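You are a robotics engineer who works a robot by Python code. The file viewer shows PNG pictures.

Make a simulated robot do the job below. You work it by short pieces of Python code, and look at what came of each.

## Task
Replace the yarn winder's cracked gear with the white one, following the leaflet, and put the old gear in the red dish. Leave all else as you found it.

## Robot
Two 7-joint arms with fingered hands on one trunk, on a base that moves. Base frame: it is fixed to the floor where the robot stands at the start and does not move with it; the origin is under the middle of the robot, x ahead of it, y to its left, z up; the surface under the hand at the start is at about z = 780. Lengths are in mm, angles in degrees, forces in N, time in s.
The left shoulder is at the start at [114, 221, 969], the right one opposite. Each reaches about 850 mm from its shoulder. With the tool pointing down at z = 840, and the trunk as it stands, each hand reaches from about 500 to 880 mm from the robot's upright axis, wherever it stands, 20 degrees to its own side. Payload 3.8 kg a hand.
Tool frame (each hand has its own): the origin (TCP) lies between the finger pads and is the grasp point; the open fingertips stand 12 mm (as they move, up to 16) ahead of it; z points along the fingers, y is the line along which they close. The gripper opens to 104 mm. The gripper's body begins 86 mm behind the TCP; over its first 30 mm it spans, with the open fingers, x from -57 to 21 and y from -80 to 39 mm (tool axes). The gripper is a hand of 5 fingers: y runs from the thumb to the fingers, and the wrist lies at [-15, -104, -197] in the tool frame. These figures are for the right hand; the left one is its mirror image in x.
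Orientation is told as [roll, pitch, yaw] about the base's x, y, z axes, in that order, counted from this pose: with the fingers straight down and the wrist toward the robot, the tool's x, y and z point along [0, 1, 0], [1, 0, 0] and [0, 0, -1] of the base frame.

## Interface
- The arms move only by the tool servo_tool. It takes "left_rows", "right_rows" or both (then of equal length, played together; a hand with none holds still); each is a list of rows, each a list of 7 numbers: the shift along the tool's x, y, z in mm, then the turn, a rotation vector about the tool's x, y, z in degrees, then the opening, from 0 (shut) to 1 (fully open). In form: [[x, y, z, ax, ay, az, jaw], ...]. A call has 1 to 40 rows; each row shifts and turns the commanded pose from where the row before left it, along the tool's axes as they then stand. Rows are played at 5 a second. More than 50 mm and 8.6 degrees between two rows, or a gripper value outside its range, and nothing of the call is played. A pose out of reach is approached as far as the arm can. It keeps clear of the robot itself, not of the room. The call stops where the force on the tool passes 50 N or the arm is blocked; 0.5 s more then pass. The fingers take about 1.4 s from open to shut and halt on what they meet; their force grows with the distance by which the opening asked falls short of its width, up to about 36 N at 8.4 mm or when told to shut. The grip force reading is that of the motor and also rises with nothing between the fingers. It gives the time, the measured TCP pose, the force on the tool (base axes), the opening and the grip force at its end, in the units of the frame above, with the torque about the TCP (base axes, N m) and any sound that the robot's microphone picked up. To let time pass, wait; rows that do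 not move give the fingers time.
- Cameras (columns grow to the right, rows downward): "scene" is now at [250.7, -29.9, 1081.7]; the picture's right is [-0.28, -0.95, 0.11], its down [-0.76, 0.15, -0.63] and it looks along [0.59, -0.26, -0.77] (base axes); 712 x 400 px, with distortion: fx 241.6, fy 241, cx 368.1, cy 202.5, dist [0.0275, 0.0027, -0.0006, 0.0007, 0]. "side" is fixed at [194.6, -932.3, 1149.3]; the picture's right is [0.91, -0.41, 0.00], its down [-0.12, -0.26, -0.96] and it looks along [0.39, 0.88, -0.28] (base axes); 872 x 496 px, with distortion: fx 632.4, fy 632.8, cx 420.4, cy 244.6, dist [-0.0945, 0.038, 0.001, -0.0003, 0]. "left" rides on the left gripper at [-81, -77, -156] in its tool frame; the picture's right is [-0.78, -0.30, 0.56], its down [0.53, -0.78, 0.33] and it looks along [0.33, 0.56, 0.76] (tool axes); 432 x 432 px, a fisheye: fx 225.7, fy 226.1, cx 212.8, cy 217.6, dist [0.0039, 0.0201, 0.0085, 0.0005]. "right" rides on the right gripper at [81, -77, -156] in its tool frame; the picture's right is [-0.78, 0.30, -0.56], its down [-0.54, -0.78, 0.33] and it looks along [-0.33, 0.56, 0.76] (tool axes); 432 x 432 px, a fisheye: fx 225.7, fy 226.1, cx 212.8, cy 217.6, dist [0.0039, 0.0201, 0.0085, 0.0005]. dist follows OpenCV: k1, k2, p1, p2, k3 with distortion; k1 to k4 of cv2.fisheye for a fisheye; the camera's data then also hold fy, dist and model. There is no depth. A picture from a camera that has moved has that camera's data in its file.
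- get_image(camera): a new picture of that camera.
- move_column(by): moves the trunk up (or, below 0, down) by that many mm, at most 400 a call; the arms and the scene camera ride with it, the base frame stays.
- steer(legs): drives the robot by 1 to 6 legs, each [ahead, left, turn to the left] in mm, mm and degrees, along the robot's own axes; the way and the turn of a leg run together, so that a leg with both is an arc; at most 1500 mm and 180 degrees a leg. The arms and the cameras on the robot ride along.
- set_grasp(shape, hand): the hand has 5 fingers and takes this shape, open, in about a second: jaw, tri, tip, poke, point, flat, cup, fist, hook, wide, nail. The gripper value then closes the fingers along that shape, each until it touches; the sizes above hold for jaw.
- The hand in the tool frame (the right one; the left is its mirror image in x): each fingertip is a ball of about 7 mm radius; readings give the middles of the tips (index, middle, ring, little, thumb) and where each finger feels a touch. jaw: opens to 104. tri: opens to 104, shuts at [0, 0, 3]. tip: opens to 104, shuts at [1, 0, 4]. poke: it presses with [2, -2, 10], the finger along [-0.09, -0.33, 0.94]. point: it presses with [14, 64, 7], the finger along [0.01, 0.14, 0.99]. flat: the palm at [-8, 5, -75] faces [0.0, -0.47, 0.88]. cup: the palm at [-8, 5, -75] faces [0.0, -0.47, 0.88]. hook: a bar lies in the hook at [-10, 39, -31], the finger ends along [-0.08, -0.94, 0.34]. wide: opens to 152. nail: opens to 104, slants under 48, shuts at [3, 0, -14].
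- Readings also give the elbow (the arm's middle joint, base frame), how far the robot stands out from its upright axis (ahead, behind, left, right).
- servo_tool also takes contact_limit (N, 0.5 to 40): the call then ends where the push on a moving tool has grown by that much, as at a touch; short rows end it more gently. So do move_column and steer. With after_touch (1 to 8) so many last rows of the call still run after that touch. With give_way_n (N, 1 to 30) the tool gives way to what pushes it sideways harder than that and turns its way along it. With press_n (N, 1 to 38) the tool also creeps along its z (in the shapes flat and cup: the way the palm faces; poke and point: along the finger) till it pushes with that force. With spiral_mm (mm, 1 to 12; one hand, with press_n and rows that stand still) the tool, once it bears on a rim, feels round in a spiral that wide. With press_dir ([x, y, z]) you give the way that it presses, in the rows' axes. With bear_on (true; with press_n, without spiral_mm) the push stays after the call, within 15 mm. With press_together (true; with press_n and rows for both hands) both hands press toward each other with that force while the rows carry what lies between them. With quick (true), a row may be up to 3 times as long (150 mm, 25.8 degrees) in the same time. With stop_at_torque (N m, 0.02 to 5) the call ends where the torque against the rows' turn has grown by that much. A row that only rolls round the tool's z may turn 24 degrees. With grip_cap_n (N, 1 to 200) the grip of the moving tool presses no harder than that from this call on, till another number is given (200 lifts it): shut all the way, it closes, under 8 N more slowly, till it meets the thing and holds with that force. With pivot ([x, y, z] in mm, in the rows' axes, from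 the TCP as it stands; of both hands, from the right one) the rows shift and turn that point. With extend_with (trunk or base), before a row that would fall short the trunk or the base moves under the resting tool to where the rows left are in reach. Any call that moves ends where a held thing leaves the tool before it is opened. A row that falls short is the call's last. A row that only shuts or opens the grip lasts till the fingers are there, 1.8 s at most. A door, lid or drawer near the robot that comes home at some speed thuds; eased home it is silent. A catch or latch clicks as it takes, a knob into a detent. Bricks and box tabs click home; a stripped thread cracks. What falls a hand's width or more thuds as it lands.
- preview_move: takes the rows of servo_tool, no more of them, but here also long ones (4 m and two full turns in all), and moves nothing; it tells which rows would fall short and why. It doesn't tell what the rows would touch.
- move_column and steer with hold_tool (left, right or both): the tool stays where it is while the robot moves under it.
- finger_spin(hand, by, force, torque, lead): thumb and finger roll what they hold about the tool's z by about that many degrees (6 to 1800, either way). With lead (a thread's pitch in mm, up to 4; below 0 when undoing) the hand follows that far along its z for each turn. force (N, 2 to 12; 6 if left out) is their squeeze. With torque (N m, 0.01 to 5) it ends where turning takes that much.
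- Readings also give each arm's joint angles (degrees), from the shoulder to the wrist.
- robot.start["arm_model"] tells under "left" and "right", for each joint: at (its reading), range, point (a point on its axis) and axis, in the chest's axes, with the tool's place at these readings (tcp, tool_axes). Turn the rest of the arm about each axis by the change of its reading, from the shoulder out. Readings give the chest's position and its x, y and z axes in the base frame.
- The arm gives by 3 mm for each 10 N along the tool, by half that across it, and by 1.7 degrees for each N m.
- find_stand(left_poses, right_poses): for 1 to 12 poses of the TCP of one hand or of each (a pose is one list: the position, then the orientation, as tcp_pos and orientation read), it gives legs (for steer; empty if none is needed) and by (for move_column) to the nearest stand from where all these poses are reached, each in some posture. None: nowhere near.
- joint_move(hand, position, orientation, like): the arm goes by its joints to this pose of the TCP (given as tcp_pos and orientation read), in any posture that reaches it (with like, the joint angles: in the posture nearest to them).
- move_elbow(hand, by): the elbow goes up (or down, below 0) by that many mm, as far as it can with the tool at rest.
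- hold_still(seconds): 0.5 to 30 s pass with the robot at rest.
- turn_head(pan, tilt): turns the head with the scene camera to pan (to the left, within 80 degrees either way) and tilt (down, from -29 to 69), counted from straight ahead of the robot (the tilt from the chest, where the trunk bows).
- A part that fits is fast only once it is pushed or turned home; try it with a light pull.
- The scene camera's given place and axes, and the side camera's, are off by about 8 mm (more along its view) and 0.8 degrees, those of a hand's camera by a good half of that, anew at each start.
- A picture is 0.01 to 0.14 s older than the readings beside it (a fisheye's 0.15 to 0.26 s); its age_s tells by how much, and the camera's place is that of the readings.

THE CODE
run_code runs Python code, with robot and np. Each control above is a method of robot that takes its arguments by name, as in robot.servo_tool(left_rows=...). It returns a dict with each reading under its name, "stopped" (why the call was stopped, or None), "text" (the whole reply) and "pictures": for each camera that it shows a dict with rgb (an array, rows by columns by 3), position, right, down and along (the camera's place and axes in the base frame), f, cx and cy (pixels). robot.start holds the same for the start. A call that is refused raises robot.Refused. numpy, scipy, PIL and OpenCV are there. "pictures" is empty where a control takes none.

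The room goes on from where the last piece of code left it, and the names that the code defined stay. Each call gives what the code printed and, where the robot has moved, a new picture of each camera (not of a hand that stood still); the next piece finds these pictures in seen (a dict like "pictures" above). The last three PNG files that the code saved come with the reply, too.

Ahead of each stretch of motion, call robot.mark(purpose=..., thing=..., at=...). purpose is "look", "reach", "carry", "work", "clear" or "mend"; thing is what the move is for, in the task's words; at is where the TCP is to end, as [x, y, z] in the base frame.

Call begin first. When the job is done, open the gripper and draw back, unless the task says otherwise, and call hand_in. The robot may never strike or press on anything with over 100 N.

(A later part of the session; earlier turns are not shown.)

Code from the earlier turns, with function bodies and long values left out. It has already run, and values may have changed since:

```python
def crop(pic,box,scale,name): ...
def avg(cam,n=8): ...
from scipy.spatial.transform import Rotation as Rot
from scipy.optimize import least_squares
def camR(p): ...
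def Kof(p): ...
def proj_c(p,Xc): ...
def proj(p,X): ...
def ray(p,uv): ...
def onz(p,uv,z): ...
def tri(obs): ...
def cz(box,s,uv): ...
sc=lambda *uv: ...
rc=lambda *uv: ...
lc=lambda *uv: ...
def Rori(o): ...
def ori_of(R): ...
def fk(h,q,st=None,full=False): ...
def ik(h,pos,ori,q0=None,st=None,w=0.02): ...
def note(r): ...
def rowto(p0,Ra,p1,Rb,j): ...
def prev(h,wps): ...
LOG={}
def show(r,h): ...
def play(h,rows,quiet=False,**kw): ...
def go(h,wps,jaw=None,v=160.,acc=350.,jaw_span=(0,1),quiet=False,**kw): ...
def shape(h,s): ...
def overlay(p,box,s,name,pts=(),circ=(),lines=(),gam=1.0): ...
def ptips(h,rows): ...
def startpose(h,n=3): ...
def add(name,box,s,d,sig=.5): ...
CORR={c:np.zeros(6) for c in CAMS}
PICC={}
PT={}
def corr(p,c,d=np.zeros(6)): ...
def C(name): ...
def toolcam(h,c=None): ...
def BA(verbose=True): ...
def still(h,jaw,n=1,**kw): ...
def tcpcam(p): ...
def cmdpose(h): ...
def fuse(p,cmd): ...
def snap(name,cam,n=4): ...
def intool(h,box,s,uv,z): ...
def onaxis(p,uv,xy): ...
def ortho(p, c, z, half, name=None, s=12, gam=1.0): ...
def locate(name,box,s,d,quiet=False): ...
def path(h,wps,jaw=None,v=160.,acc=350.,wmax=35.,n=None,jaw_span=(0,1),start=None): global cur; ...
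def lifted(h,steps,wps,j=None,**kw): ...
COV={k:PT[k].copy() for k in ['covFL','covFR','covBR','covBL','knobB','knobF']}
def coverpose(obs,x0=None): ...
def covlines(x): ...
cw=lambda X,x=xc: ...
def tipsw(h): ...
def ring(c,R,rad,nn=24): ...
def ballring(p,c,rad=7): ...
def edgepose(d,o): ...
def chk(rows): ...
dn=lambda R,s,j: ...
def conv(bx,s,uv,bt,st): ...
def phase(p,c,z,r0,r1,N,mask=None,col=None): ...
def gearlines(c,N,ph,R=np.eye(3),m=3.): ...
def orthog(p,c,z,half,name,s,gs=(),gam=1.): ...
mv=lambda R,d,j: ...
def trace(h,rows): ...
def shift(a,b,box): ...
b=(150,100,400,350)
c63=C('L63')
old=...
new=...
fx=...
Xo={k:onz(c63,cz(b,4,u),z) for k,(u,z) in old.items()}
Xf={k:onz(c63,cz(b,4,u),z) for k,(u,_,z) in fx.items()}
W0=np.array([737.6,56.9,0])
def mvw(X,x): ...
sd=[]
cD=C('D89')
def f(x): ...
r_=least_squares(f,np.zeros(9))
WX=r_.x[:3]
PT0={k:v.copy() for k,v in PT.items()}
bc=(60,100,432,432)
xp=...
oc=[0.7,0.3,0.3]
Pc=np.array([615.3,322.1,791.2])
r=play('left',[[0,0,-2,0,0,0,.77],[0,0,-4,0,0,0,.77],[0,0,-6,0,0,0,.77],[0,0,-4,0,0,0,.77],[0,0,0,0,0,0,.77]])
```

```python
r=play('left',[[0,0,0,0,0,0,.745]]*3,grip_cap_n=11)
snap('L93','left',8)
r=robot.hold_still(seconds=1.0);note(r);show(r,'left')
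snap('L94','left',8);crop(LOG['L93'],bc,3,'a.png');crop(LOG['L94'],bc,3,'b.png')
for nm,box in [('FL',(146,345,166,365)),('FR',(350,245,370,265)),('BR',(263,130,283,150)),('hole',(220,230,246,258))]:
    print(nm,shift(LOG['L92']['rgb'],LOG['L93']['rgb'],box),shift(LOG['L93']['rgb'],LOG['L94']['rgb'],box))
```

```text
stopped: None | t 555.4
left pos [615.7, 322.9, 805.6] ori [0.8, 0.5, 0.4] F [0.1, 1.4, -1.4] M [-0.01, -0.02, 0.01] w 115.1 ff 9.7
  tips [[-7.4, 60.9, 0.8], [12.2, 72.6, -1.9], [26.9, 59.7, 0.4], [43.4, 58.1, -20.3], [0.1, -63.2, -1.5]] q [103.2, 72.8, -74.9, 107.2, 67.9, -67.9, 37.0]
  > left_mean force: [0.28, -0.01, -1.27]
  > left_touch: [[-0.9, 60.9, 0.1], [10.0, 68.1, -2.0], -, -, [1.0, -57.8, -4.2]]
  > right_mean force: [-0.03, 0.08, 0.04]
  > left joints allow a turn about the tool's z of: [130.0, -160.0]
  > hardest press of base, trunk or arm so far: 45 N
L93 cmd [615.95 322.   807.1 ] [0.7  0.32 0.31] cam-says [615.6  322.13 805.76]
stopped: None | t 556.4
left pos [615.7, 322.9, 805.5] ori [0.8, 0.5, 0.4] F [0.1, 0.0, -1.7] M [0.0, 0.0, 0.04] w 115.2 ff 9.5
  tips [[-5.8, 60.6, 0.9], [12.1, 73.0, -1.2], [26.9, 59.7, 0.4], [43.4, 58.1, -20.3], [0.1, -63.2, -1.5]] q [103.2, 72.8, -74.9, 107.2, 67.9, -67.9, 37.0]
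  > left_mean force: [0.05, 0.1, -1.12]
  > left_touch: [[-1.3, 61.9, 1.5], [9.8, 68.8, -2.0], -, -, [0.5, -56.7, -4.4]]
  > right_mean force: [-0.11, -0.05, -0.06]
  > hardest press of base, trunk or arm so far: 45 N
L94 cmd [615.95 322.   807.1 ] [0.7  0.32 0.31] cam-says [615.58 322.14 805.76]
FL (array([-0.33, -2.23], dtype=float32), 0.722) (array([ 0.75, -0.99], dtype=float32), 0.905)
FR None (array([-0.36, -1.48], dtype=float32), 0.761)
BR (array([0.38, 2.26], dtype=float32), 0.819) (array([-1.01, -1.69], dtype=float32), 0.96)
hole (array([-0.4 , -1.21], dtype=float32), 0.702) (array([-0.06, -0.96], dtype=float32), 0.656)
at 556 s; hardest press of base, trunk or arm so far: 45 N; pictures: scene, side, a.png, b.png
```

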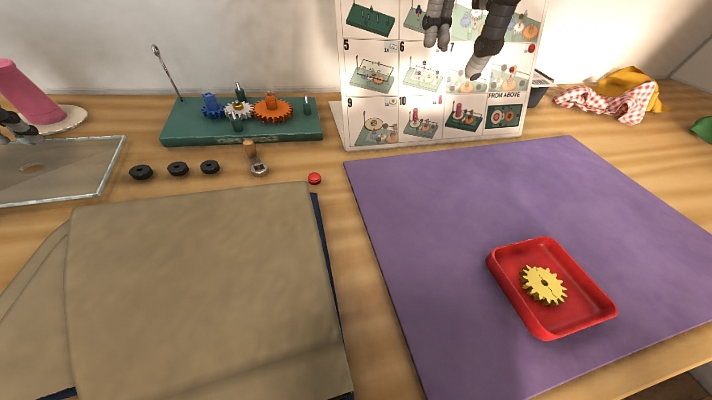

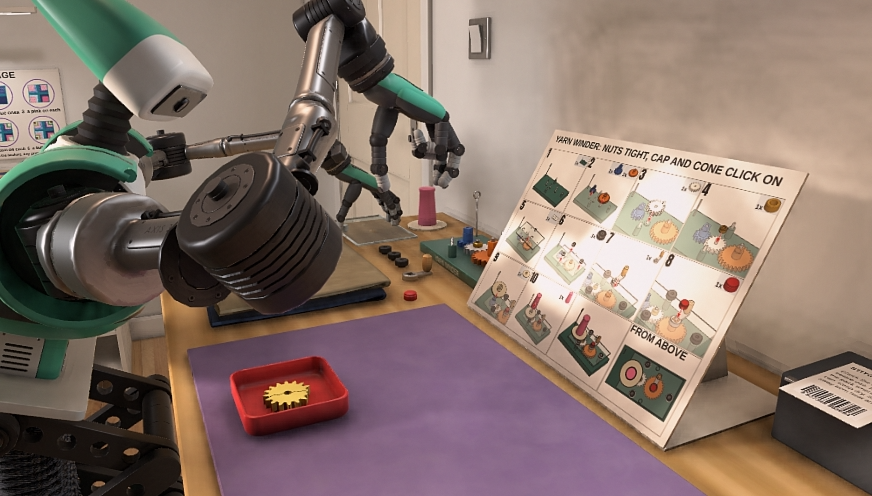

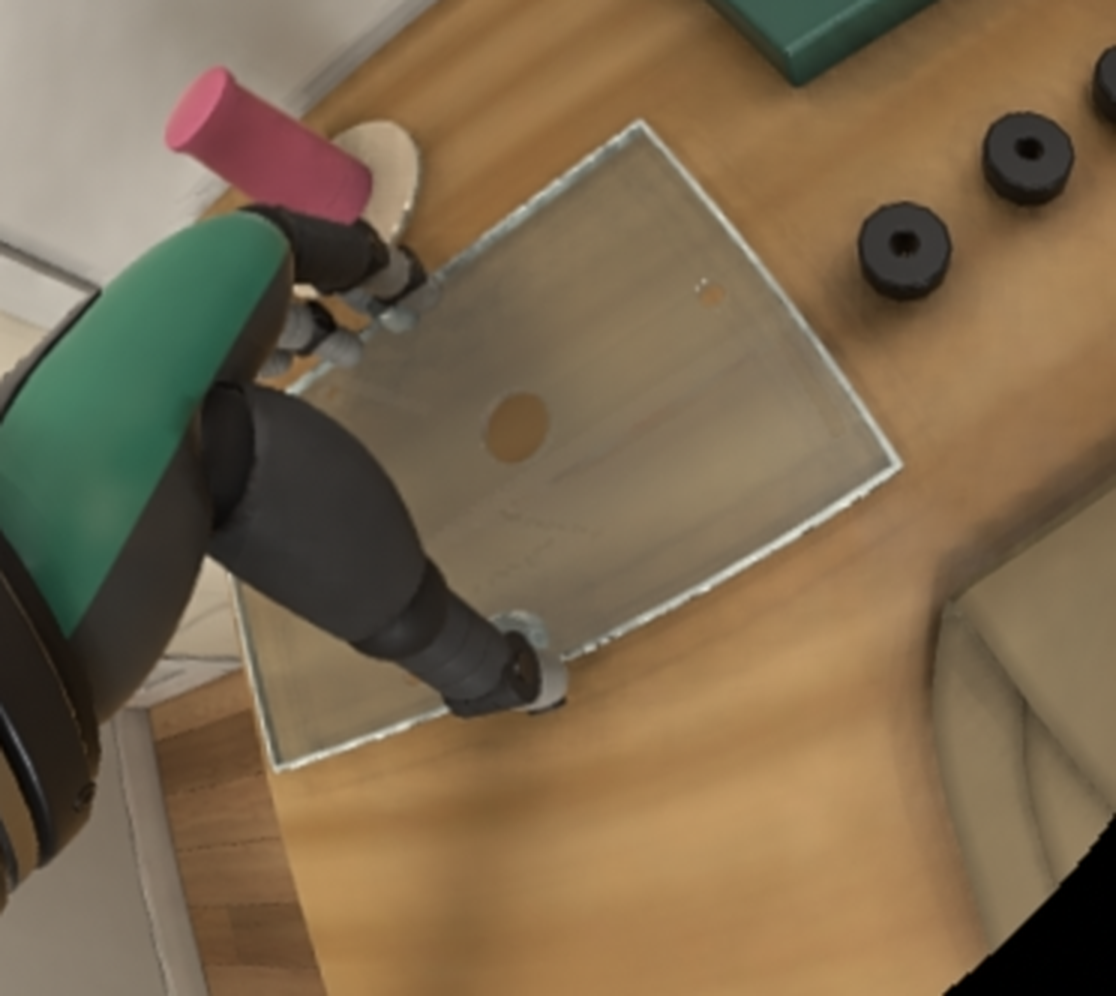

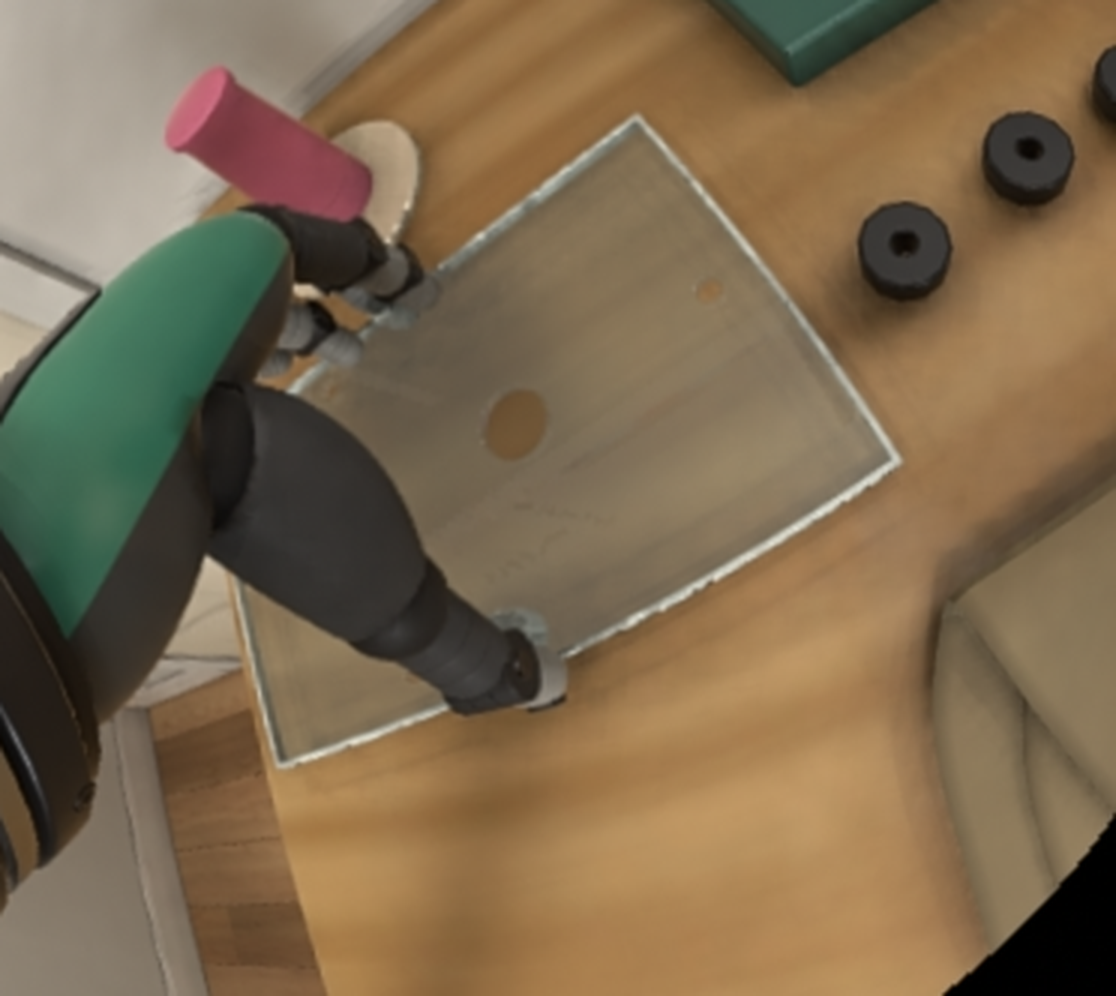

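```python
oh=[1.2,0.3,-4.6]
w=[([618,305,848],[0.8,0.3,0]),([645,160,878],[1,0.3,-2]),([688,35,880],oh),([728,12.5,872],oh),([732.2,11.4,862],oh)]
rows=path('left',w,v=120,acc=200)+[[0,0,0,0,0,0,.745]]*2
cs=np.array([[112,-62,12],[-99,-55,12],[-94,76,12],[117,70,12.]]);dm=[]
for p,R in trace('left',rows):
    W=p+cs@R.T;a,b_=np.meshgrid(np.linspace(0,1,60),np.linspace(0,1,40));S=W[0]+a.ravel()[:,None]*(W[1]-W[0])+b_.ravel()[:,None]*(W[3]-W[0])
    def d(c,top,rad): return (np.hypot(np.maximum(np.hypot(S[:,0]-c[0],S[:,1]-c[1])-rad,0),np.maximum(S[:,2]-top,0))).min()
    dm.append([d((629,37),820,9),d((688,58),838,3),d((737,-4),846,4),d((741,97),840,10),d((792,162),902,10),d((770,350),862,22),d((607,189),794,12)])
print(np.array(dm).min(0).round(0),len(rows));t=robot.preview_move(left_rows=rows)['text'];print(t[:60])
r=play('left',rows)
snap('L95','left',10);snap('D95','side',8);snap('S95','scene',8);snap('R95','right',8)
crop(LOG['L95'],(140,110,380,380),4,'a.png');crop(LOG['S95'],(170,50,340,150),6.5,'b.png');crop(LOG['D95'],(420,205,520,285),11,'c.png')
```

```text
[45. 13.  4. 12. 19. 46. 23.] 22
every row is in reach
left fingertips at the last pose, as n
stopped: None | t 561.0
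left pos [731.2, 10.6, 862.0] ori [1.0, 0.0, -4.5] F [0.8, 0.4, -1.0] M [-0.01, 0.02, -0.02] w 116.8 ff 10.8
  tips [[-5.9, 61.1, 0.2], [12.1, 73.0, -1.2], [26.9, 59.7, 0.4], [43.4, 58.1, -20.3], [1.8, -63.1, -1.1]] q [114.0, 13.5, -78.6, 64.6, 59.8, -76.8, 46.6]
  > left_mean force: [0.48, -0.01, -1.67]
  > left_touch: [[-1.1, 61.9, 0.5], [9.9, 69.1, -1.5], -, -, [2.8, -57.3, -3.3]]
  > right_mean force: [-0.11, -0.27, 0.13]
  > left joints allow a turn about the tool's z of: [70.0, -50.0]
  > hardest press of base, trunk or arm so far: 45 N
L95 cmd [731.9   11.05 862.05] [ 1.21  0.3  -4.63] cam-says [731.01  10.69 861.19]
R95 cmd [ 499. -205. 1000.] [-0.23 -0.04  0.06] cam-says [ 498.02 -205.28  999.52]
at 561 s; hardest press of base, trunk or arm so far: 45 N; pictures: scene, left, side, a.png, b.png, c.png
```

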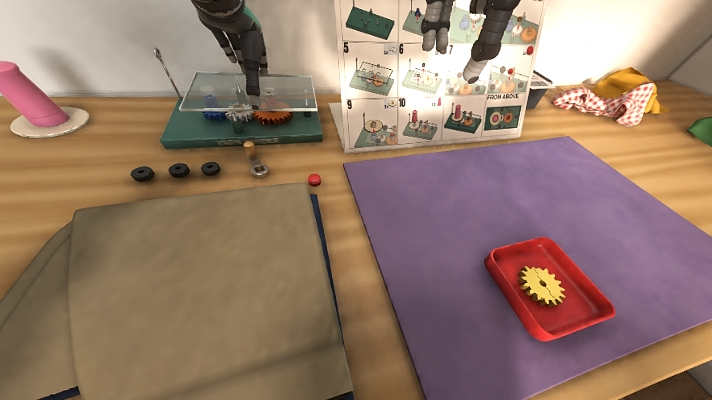

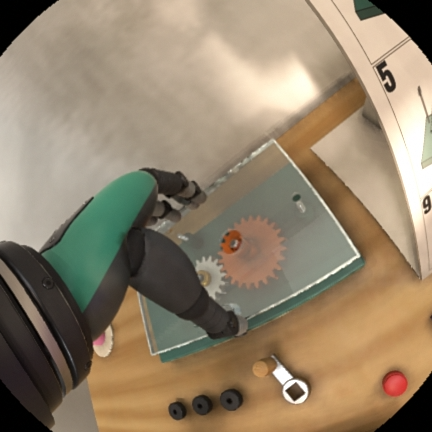

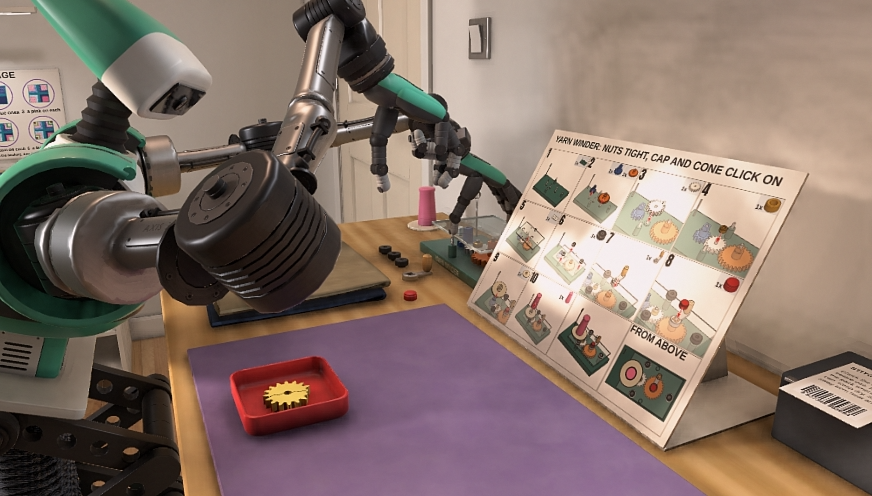

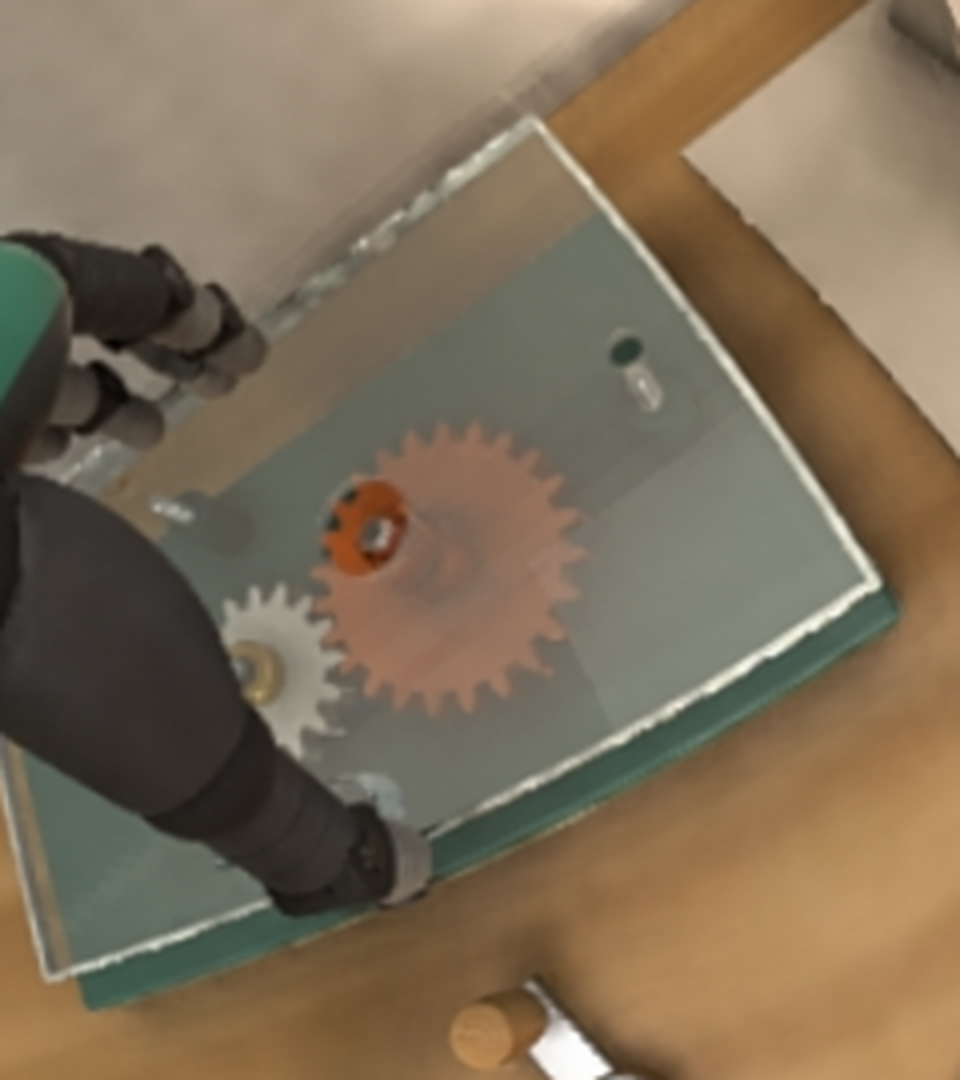

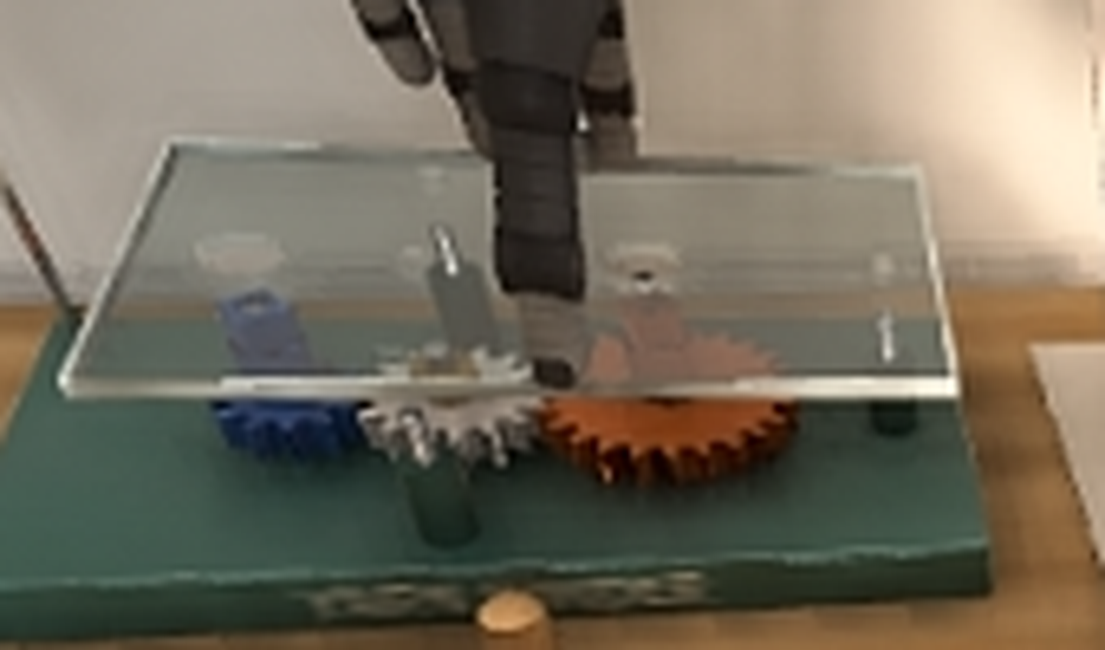

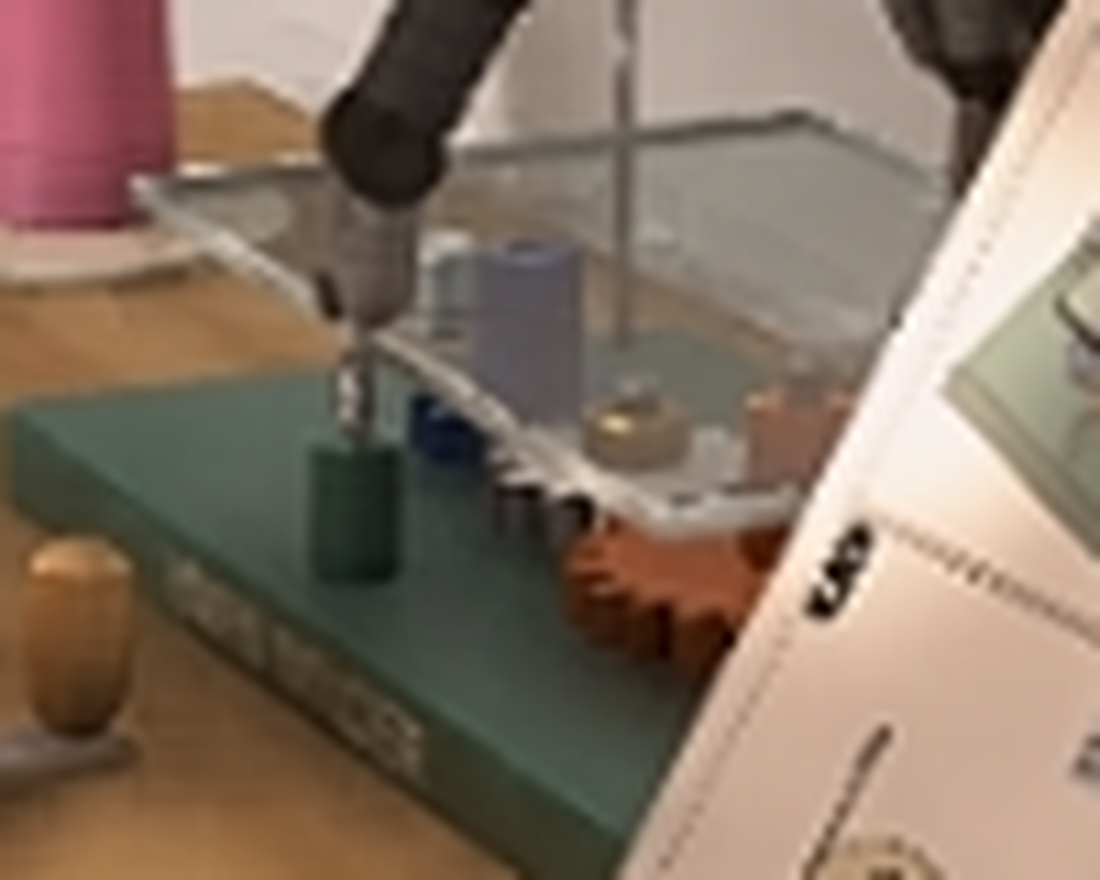

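```python
for k,s in [('holeO','pinO'),('holeB','pinBlue'),('holeI','pinI'),('holeR','studR'),('holeBk','studB'),('holeF','studF')]: COV[k]=np.r_[PT0[s][:2],825.0]
bL=(140,110,380,380);bS=(170,50,340,150);bD=(420,205,520,285)
locate('L95',bL,4,{'pinO':(379,538),'studR':(634,371),'pinI':(238,668),'baseFL':(86,1003),'studB':(155,506)})
locate('S95',bS,6.5,{'pinO':(641,271),'studR':(886,313),'studB':(437,228),'studF':(409,412),'pinBlue':(252,298)})
obs=[('L95',bL,4,{'holeO':(367,527),'holeR':(626,349),'holeBk':(122,484),'covFL':(52,975),'covFR':(878,583),'covBR':(535,120)}),
('S95',bS,6.5,{'covBL':(174,143),'covFL':(64,378),'covFR':(954,378),'covBR':(917,168),'holeB':(240,254),'holeI':(413,260),'holeO':(643,262),'holeR':(882,265),'holeBk':(432,178)}),
('D95',bD,11,{'covFL':(138,183),'covFR':(658,515),'covBL':(805,113),'knobF':(447,243)})]
x2=coverpose(obs,np.array([0,0,28,0,0,0.]))
for k,s in [('holeO','pinO'),('holeB','pinBlue'),('holeI','pinI'),('holeR','studR'),('holeBk','studB'),('holeF','studF')]: print(k,cw(COV[k],x2),(cw(COV[k],x2)-PT[s])[:2])
overlay(C('L95'),bL,4,'a.png',lines=covlines(x2)[0],pts=[cw(COV[k],x2) for k in COV]+[PT[k] for k in['pinO','studR','studB','studF']])
overlay(C('S95'),bS,6.5,'b.png',lines=covlines(x2)[0],pts=[cw(COV[k],x2) for k in COV])
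crop(LOG['R95'],(20,50,190,190),6.5,'c.png')
```

```text
L95 shift [-0.34 -0.29  1.22 -0.05  0.    0.14] res px [-0.7 -0.8  0.3  0.2 -1.   0.6  1.2  1.3  0.4 -0.9]
  true TCP [730.98  10.63 862.98] [ 1.04  0.11 -4.39]  minus cmd [-0.92 -0.42  0.93]
S95 shift [ 0.04  0.13 -0.25 -0.02  0.04  0.01] res px [ 0.3  1.7 -0.4 -1.   0.1 -0.6 -0.5 -0.8  0.3  0.7]
knob [681.78  17.43 860.58] rpy [ 0.07 -0.33 -1.64] res [ 0.5  0.   0.3  0.6  1.7 -0.7  0.3  0.  -1.1 -0.4 -0.5 -0.7 -0.8 -0.3 -0.5  0.1  0.3  0.4  0.1 -0.4  0.4  0.7 -0.2  0.4  0.   0.7  0.2  0.7  0.1 -0.1 -0.5
 -0.9  0.3 -1.1  0.4 -1.2 -1.1 -0.6]
holeO [737.39  -4.78 849.88] [ 0.29 -0.85]
holeB [743.35  96.17 850.02] [ 2.52 -0.96]
holeI [740.95  55.07 849.97] [ 1.61 -0.91]
holeR [733.81 -71.8  849.79] [-1.19 -0.79]
holeBk [792.87  51.57 850.27] [ 1.55 -2.06]
holeF [689.45  58.32 849.67] [1.67 0.22]
at 561 s; hardest press of base, trunk or arm so far: 45 N; pictures: a.png, b.png, c.png
```

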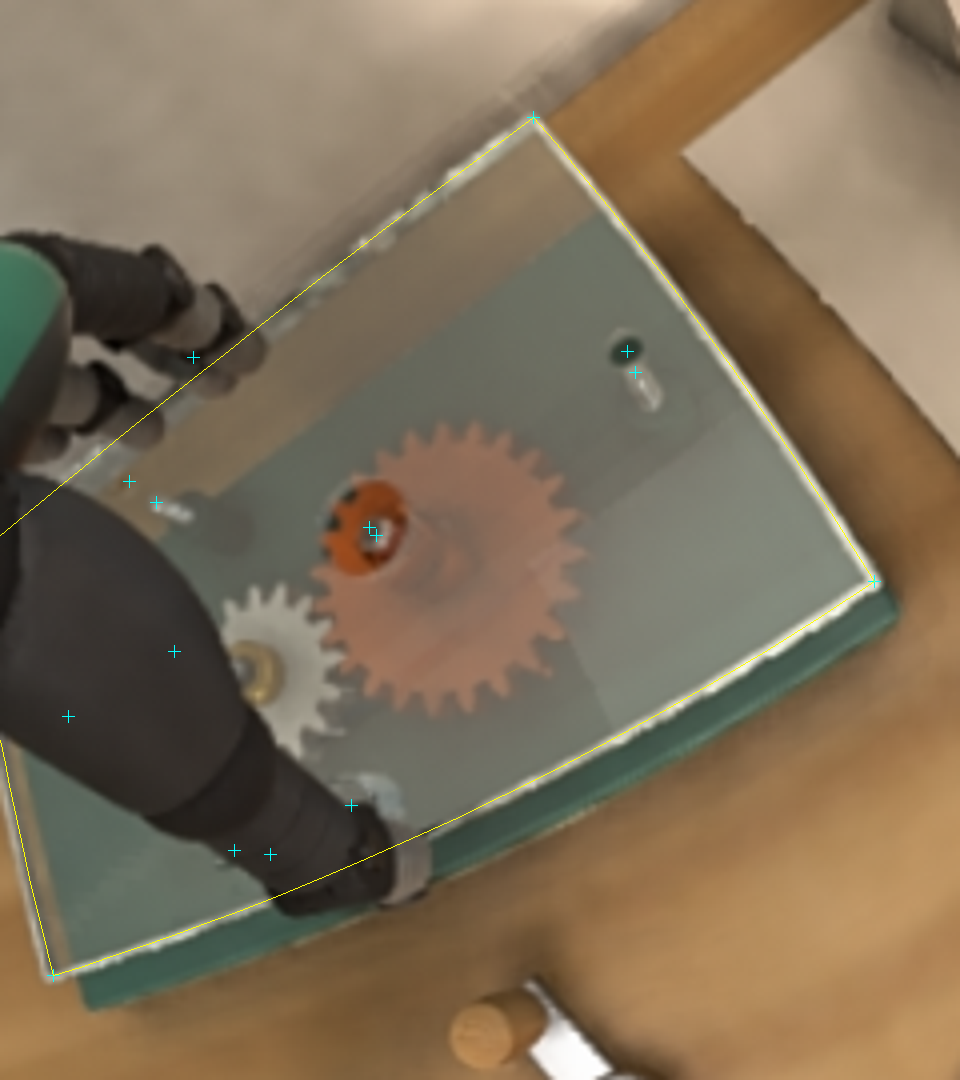

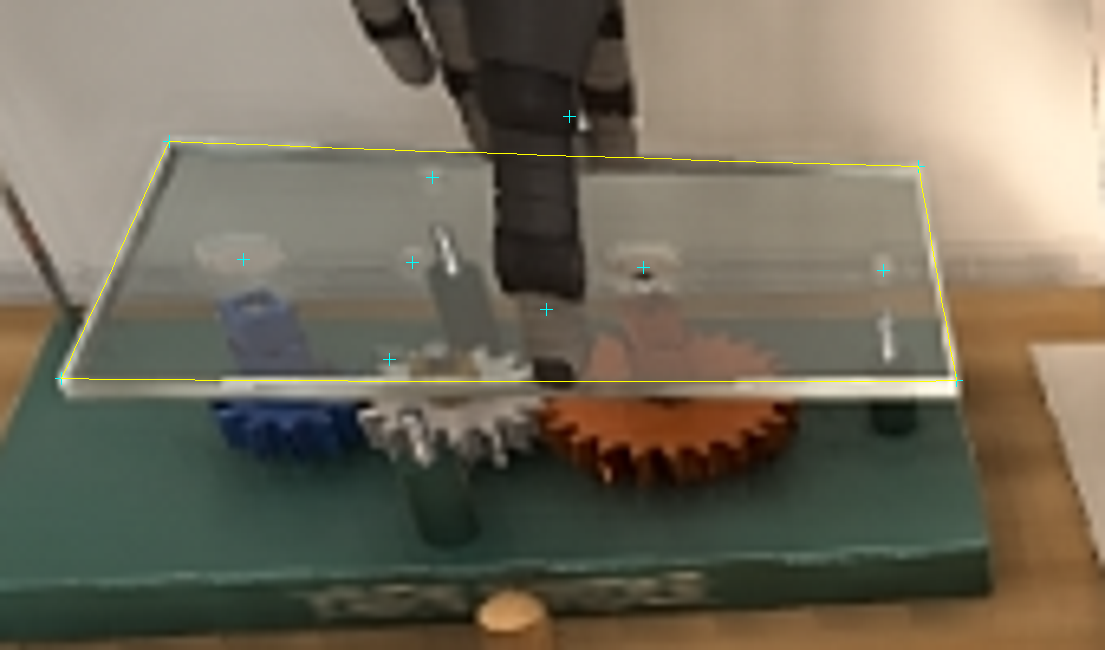

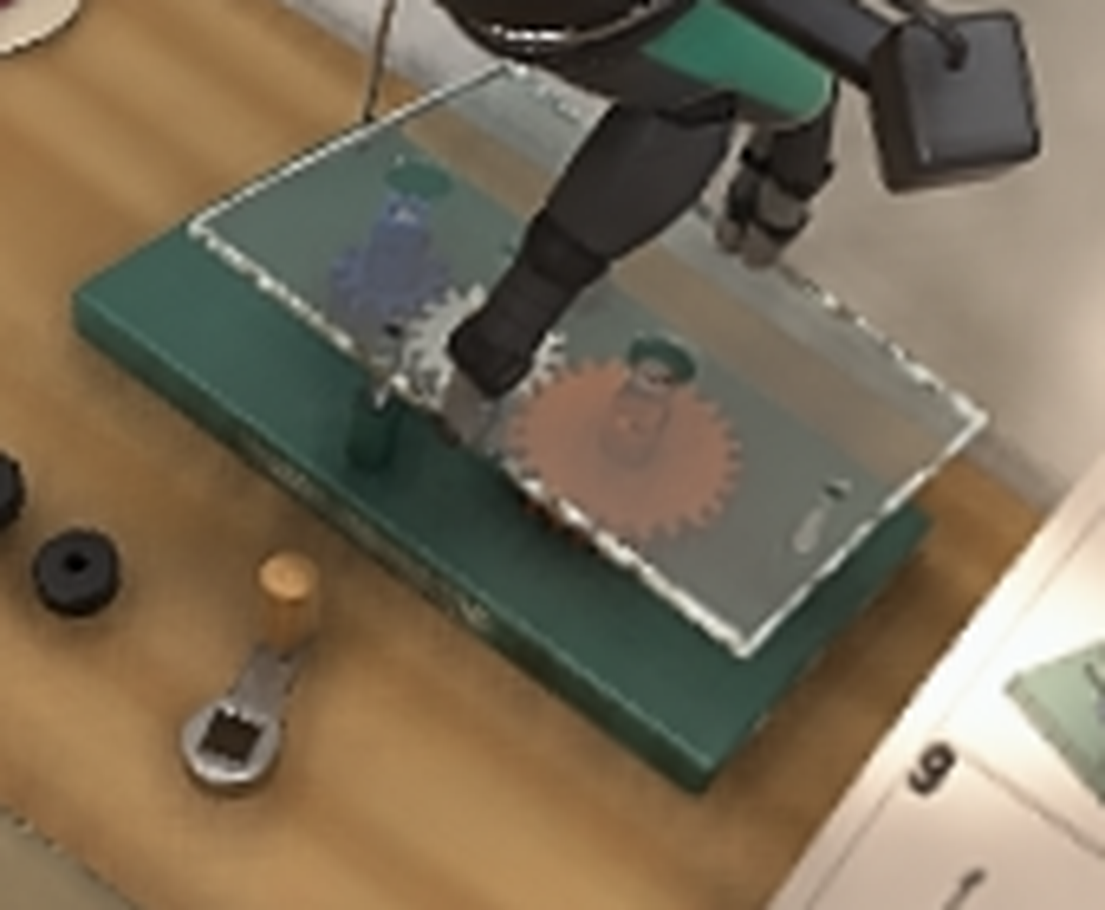

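```python
def cover_correct(x,dz):
    p,R=cmdpose('left');c0=cw(np.r_[737.6,20,825.],x);c1=mvw([737.6,20,825.],WX)
    dR=Rot.from_euler('z',WX[2],degrees=True).as_matrix()@Rot.from_euler('xyz',x[3:],degrees=True).as_matrix().T
    pn=np.r_[c1[:2],c0[2]-dz]+dR@(p-c0);print('move',pn-p,'ori',ori_of(dR@R),'plate mid z',c0[2]-dz);return pn,ori_of(dR@R)
pn,on=cover_correct(x2,6)
rows=path('left',[(pn,on)],v=14,acc=60)+[[0,0,0,0,0,0,.745]]*2
r=play('left',rows,contact_limit=2.5)
snap('L96','left',10);snap('D96','side',8);snap('S96','scene',8);snap('R96','right',8)
crop(LOG['L96'],bL,4,'a.png');crop(LOG['S96'],bS,6.5,'b.png');crop(LOG['D96'],bD,11,'c.png')
```

```text
move [-0.57  0.74 -5.95] ori [ 1.12  0.63 -3.36] plate mid z 843.9223090387549
stopped: None | t 562.4
left pos [731.8, 11.9, 857.3] ori [1.0, 0.5, -3.6] F [0.0, -0.9, -1.7] M [0.01, 0.06, -0.01] w 117.2 ff 11.0
  tips [[-5.9, 61.1, 0.2], [12.1, 73.0, -1.2], [26.9, 59.7, 0.4], [43.4, 58.1, -20.3], [0.1, -63.8, -0.9]] q [113.6, 13.2, -78.7, 64.1, 59.6, -77.1, 47.1]
  > left_mean force: [-0.02, -0.11, -1.61]
  > left_touch: [[-0.6, 62.2, 0.9], [10.1, 69.3, -1.3], -, -, [1.1, -57.5, -2.7]]
  > right_mean force: [0.15, -0.13, -0.37]
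  > left joints allow a turn about the tool's z of: [70.0, -50.0]
  > hardest press of base, trunk or arm so far: 45 N
L96 cmd [731.3   11.95 856.15] [ 1.13  0.63 -3.37] cam-says [730.37  11.47 856.44]
R96 cmd [ 499. -205. 1000.] [-0.23 -0.04  0.06] cam-says [ 498.02 -205.28  999.52]
at 562 s; hardest press of base, trunk or arm so far: 45 N; pictures: scene, left, side, a.png, b.png, c.png
```

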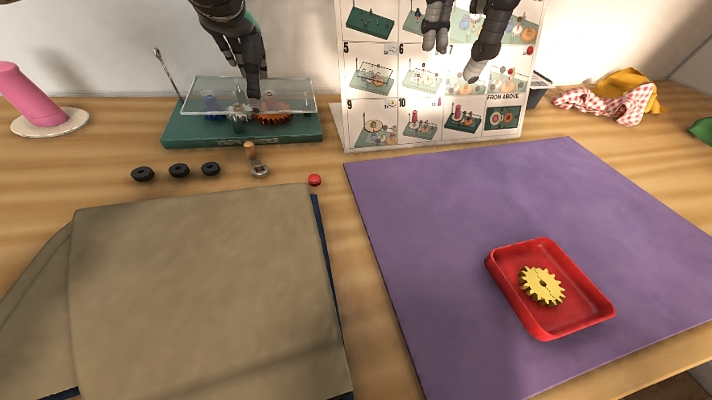

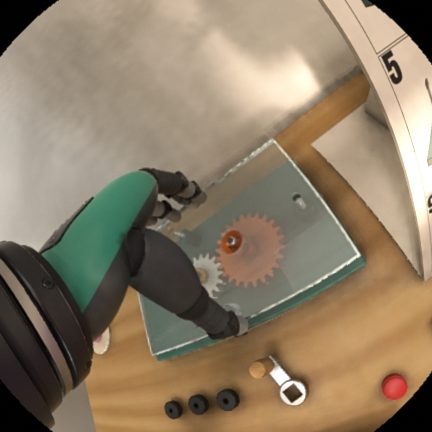

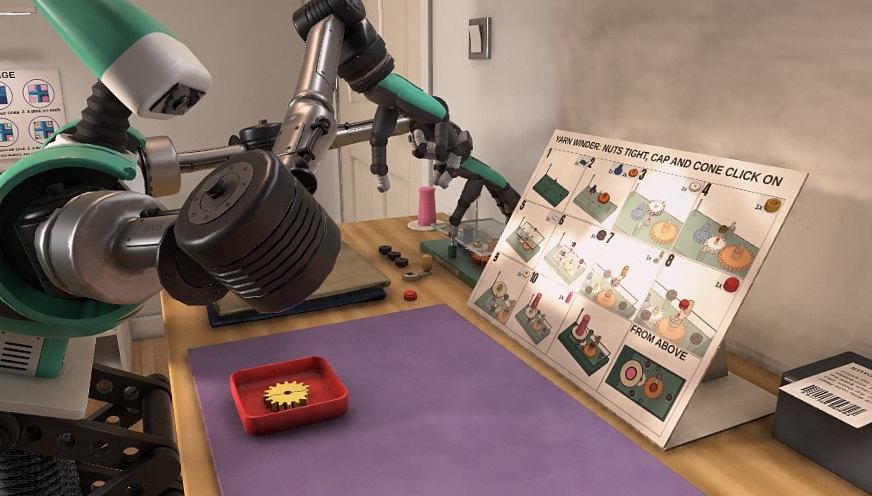

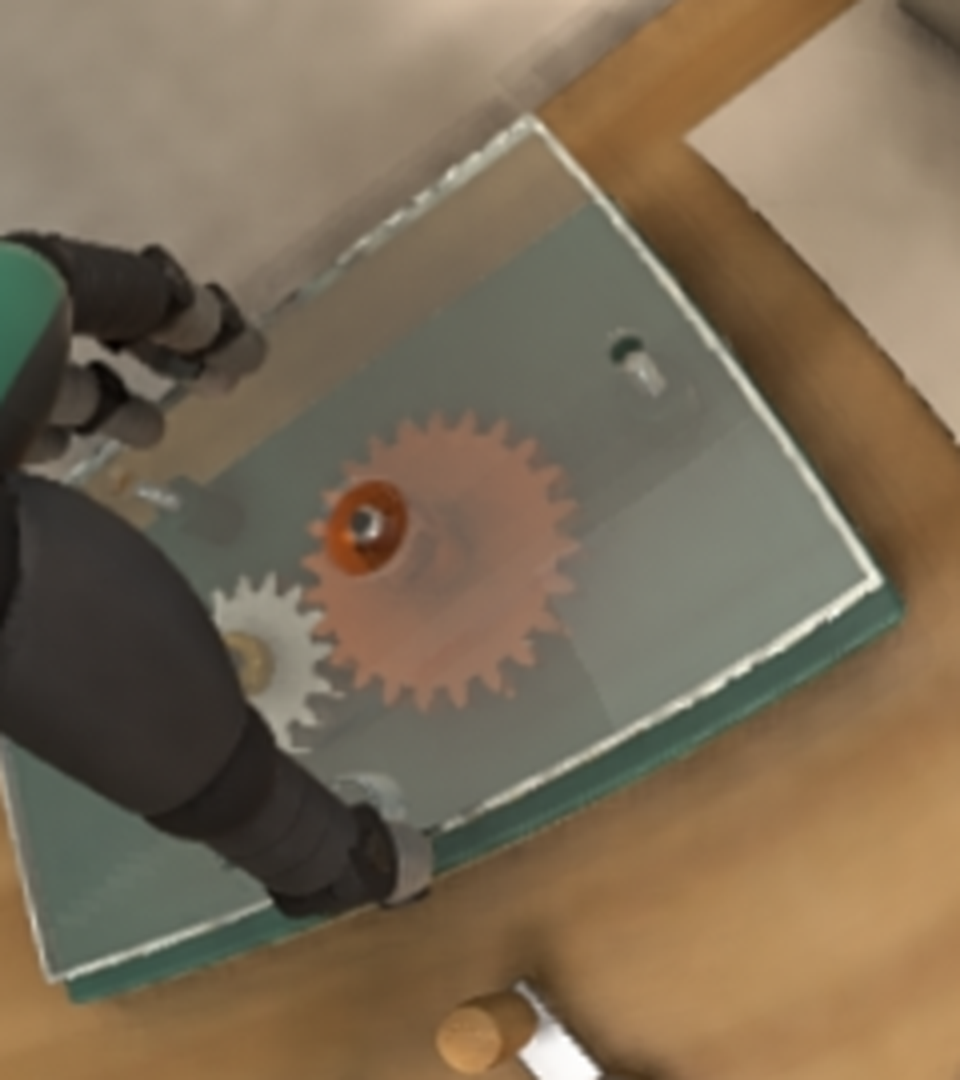

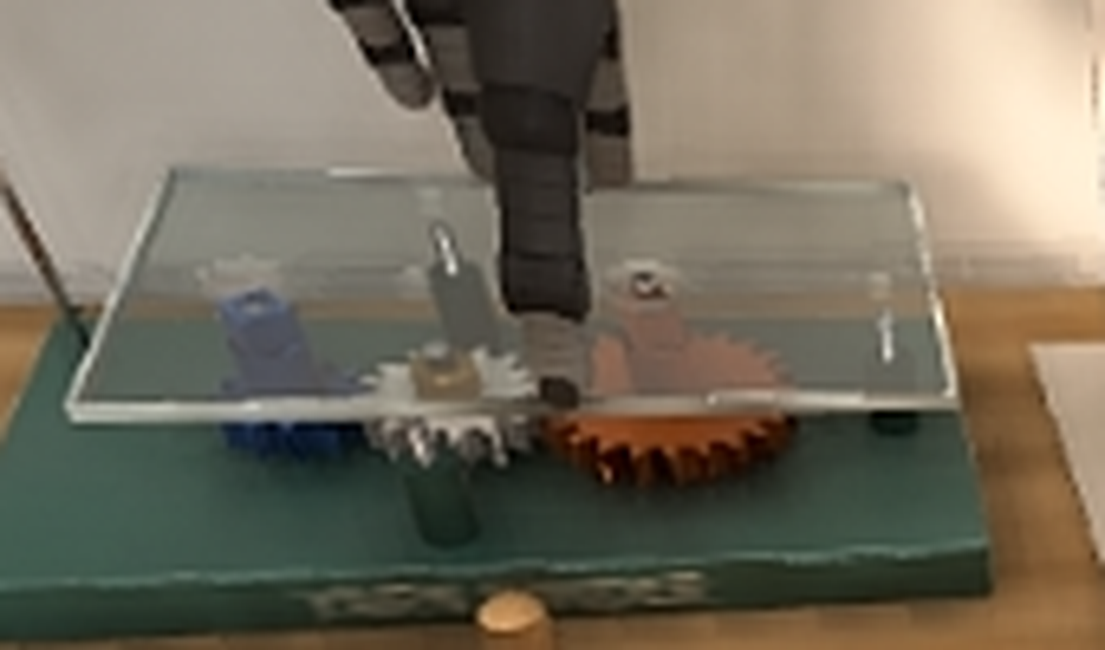

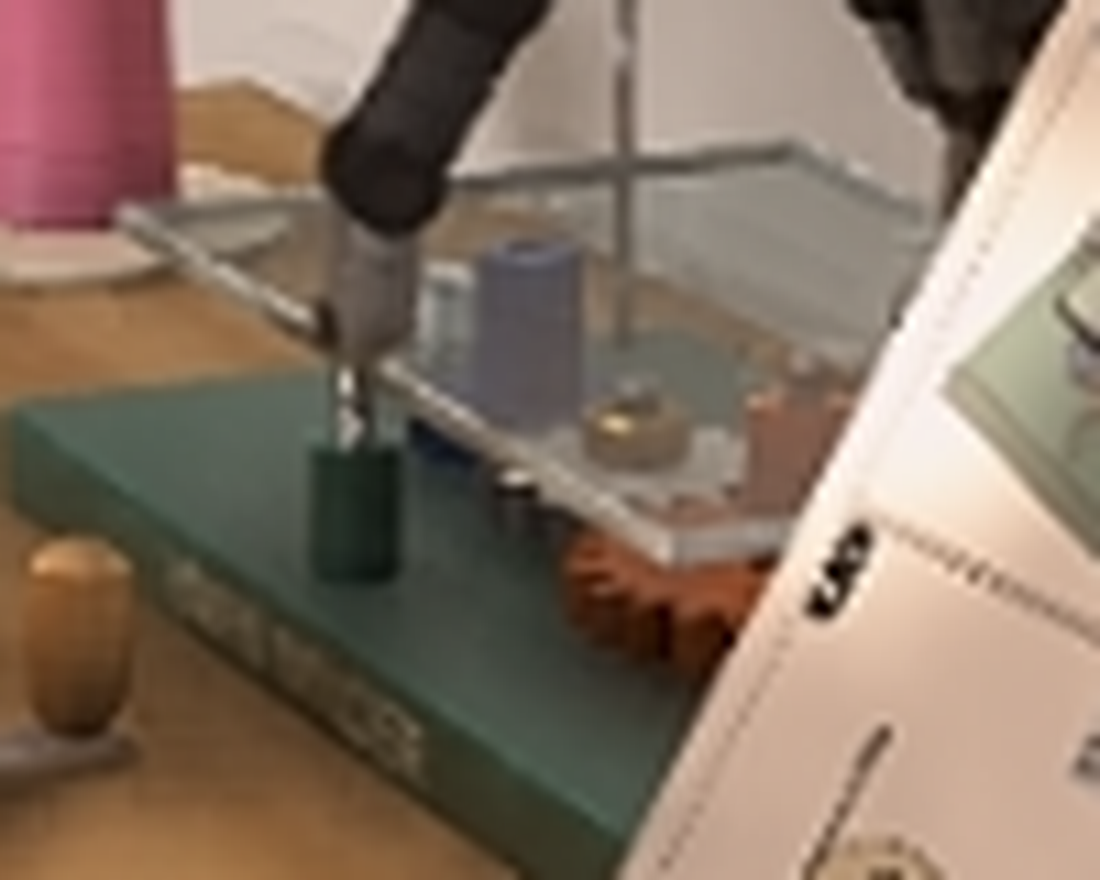

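```python
p,R=cmdpose('left')
r=play('left',[mv(R,[0,0,-1.5],.745)]*7+[mv(R,[0,0,-2.2],.745)]*3+[mv(R,[0,0,-1],.745)]*6,contact_limit=2.5)
snap('L97','left',10);snap('D97','side',8);snap('S97','scene',8)
crop(LOG['L97'],bL,4,'a.png');crop(LOG['S97'],bS,6.5,'b.png');crop(LOG['D97'],bD,11,'c.png')
```

```text
stopped: stopped in row 15 (left hand): the force on the tool changed by as much as was asked; the commanded pose now lies on the row's line, as far along as the tool got | t 565.9
left pos [731.9, 11.9, 835.9] ori [1.0, 0.4, -3.6] F [-0.3, 0.3, -0.4] M [0.01, -0.04, -0.01] w 117.3 ff 11.0
  tips [[-5.9, 61.1, 0.2], [12.1, 73.0, -1.2], [26.9, 59.7, 0.4], [43.4, 58.1, -20.3], [0.1, -63.8, -0.9]] q [112.7, 14.1, -80.8, 65.4, 59.4, -75.1, 48.7]
  > left_touch: [[-1.5, 61.6, 0.2], [10.2, 69.0, -2.1], -, -, [1.0, -57.2, -3.1]]
  > left joints allow a turn about the tool's z of: [70.0, -50.0]
  > hardest press of base, trunk or arm so far: 45 N
  > stopped in row 15 (left hand): the force on the tool changed by as much as was asked; the commanded pose now lies on the row's line, as far along as the tool got
L97 cmd [731.2   12.4  836.75] [ 1.12  0.63 -3.37] cam-says [731.71  12.33 836.56]
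at 566 s; hardest press of base, trunk or arm so far: 45 N; pictures: scene, left, side, a.png, b.png, c.png
```

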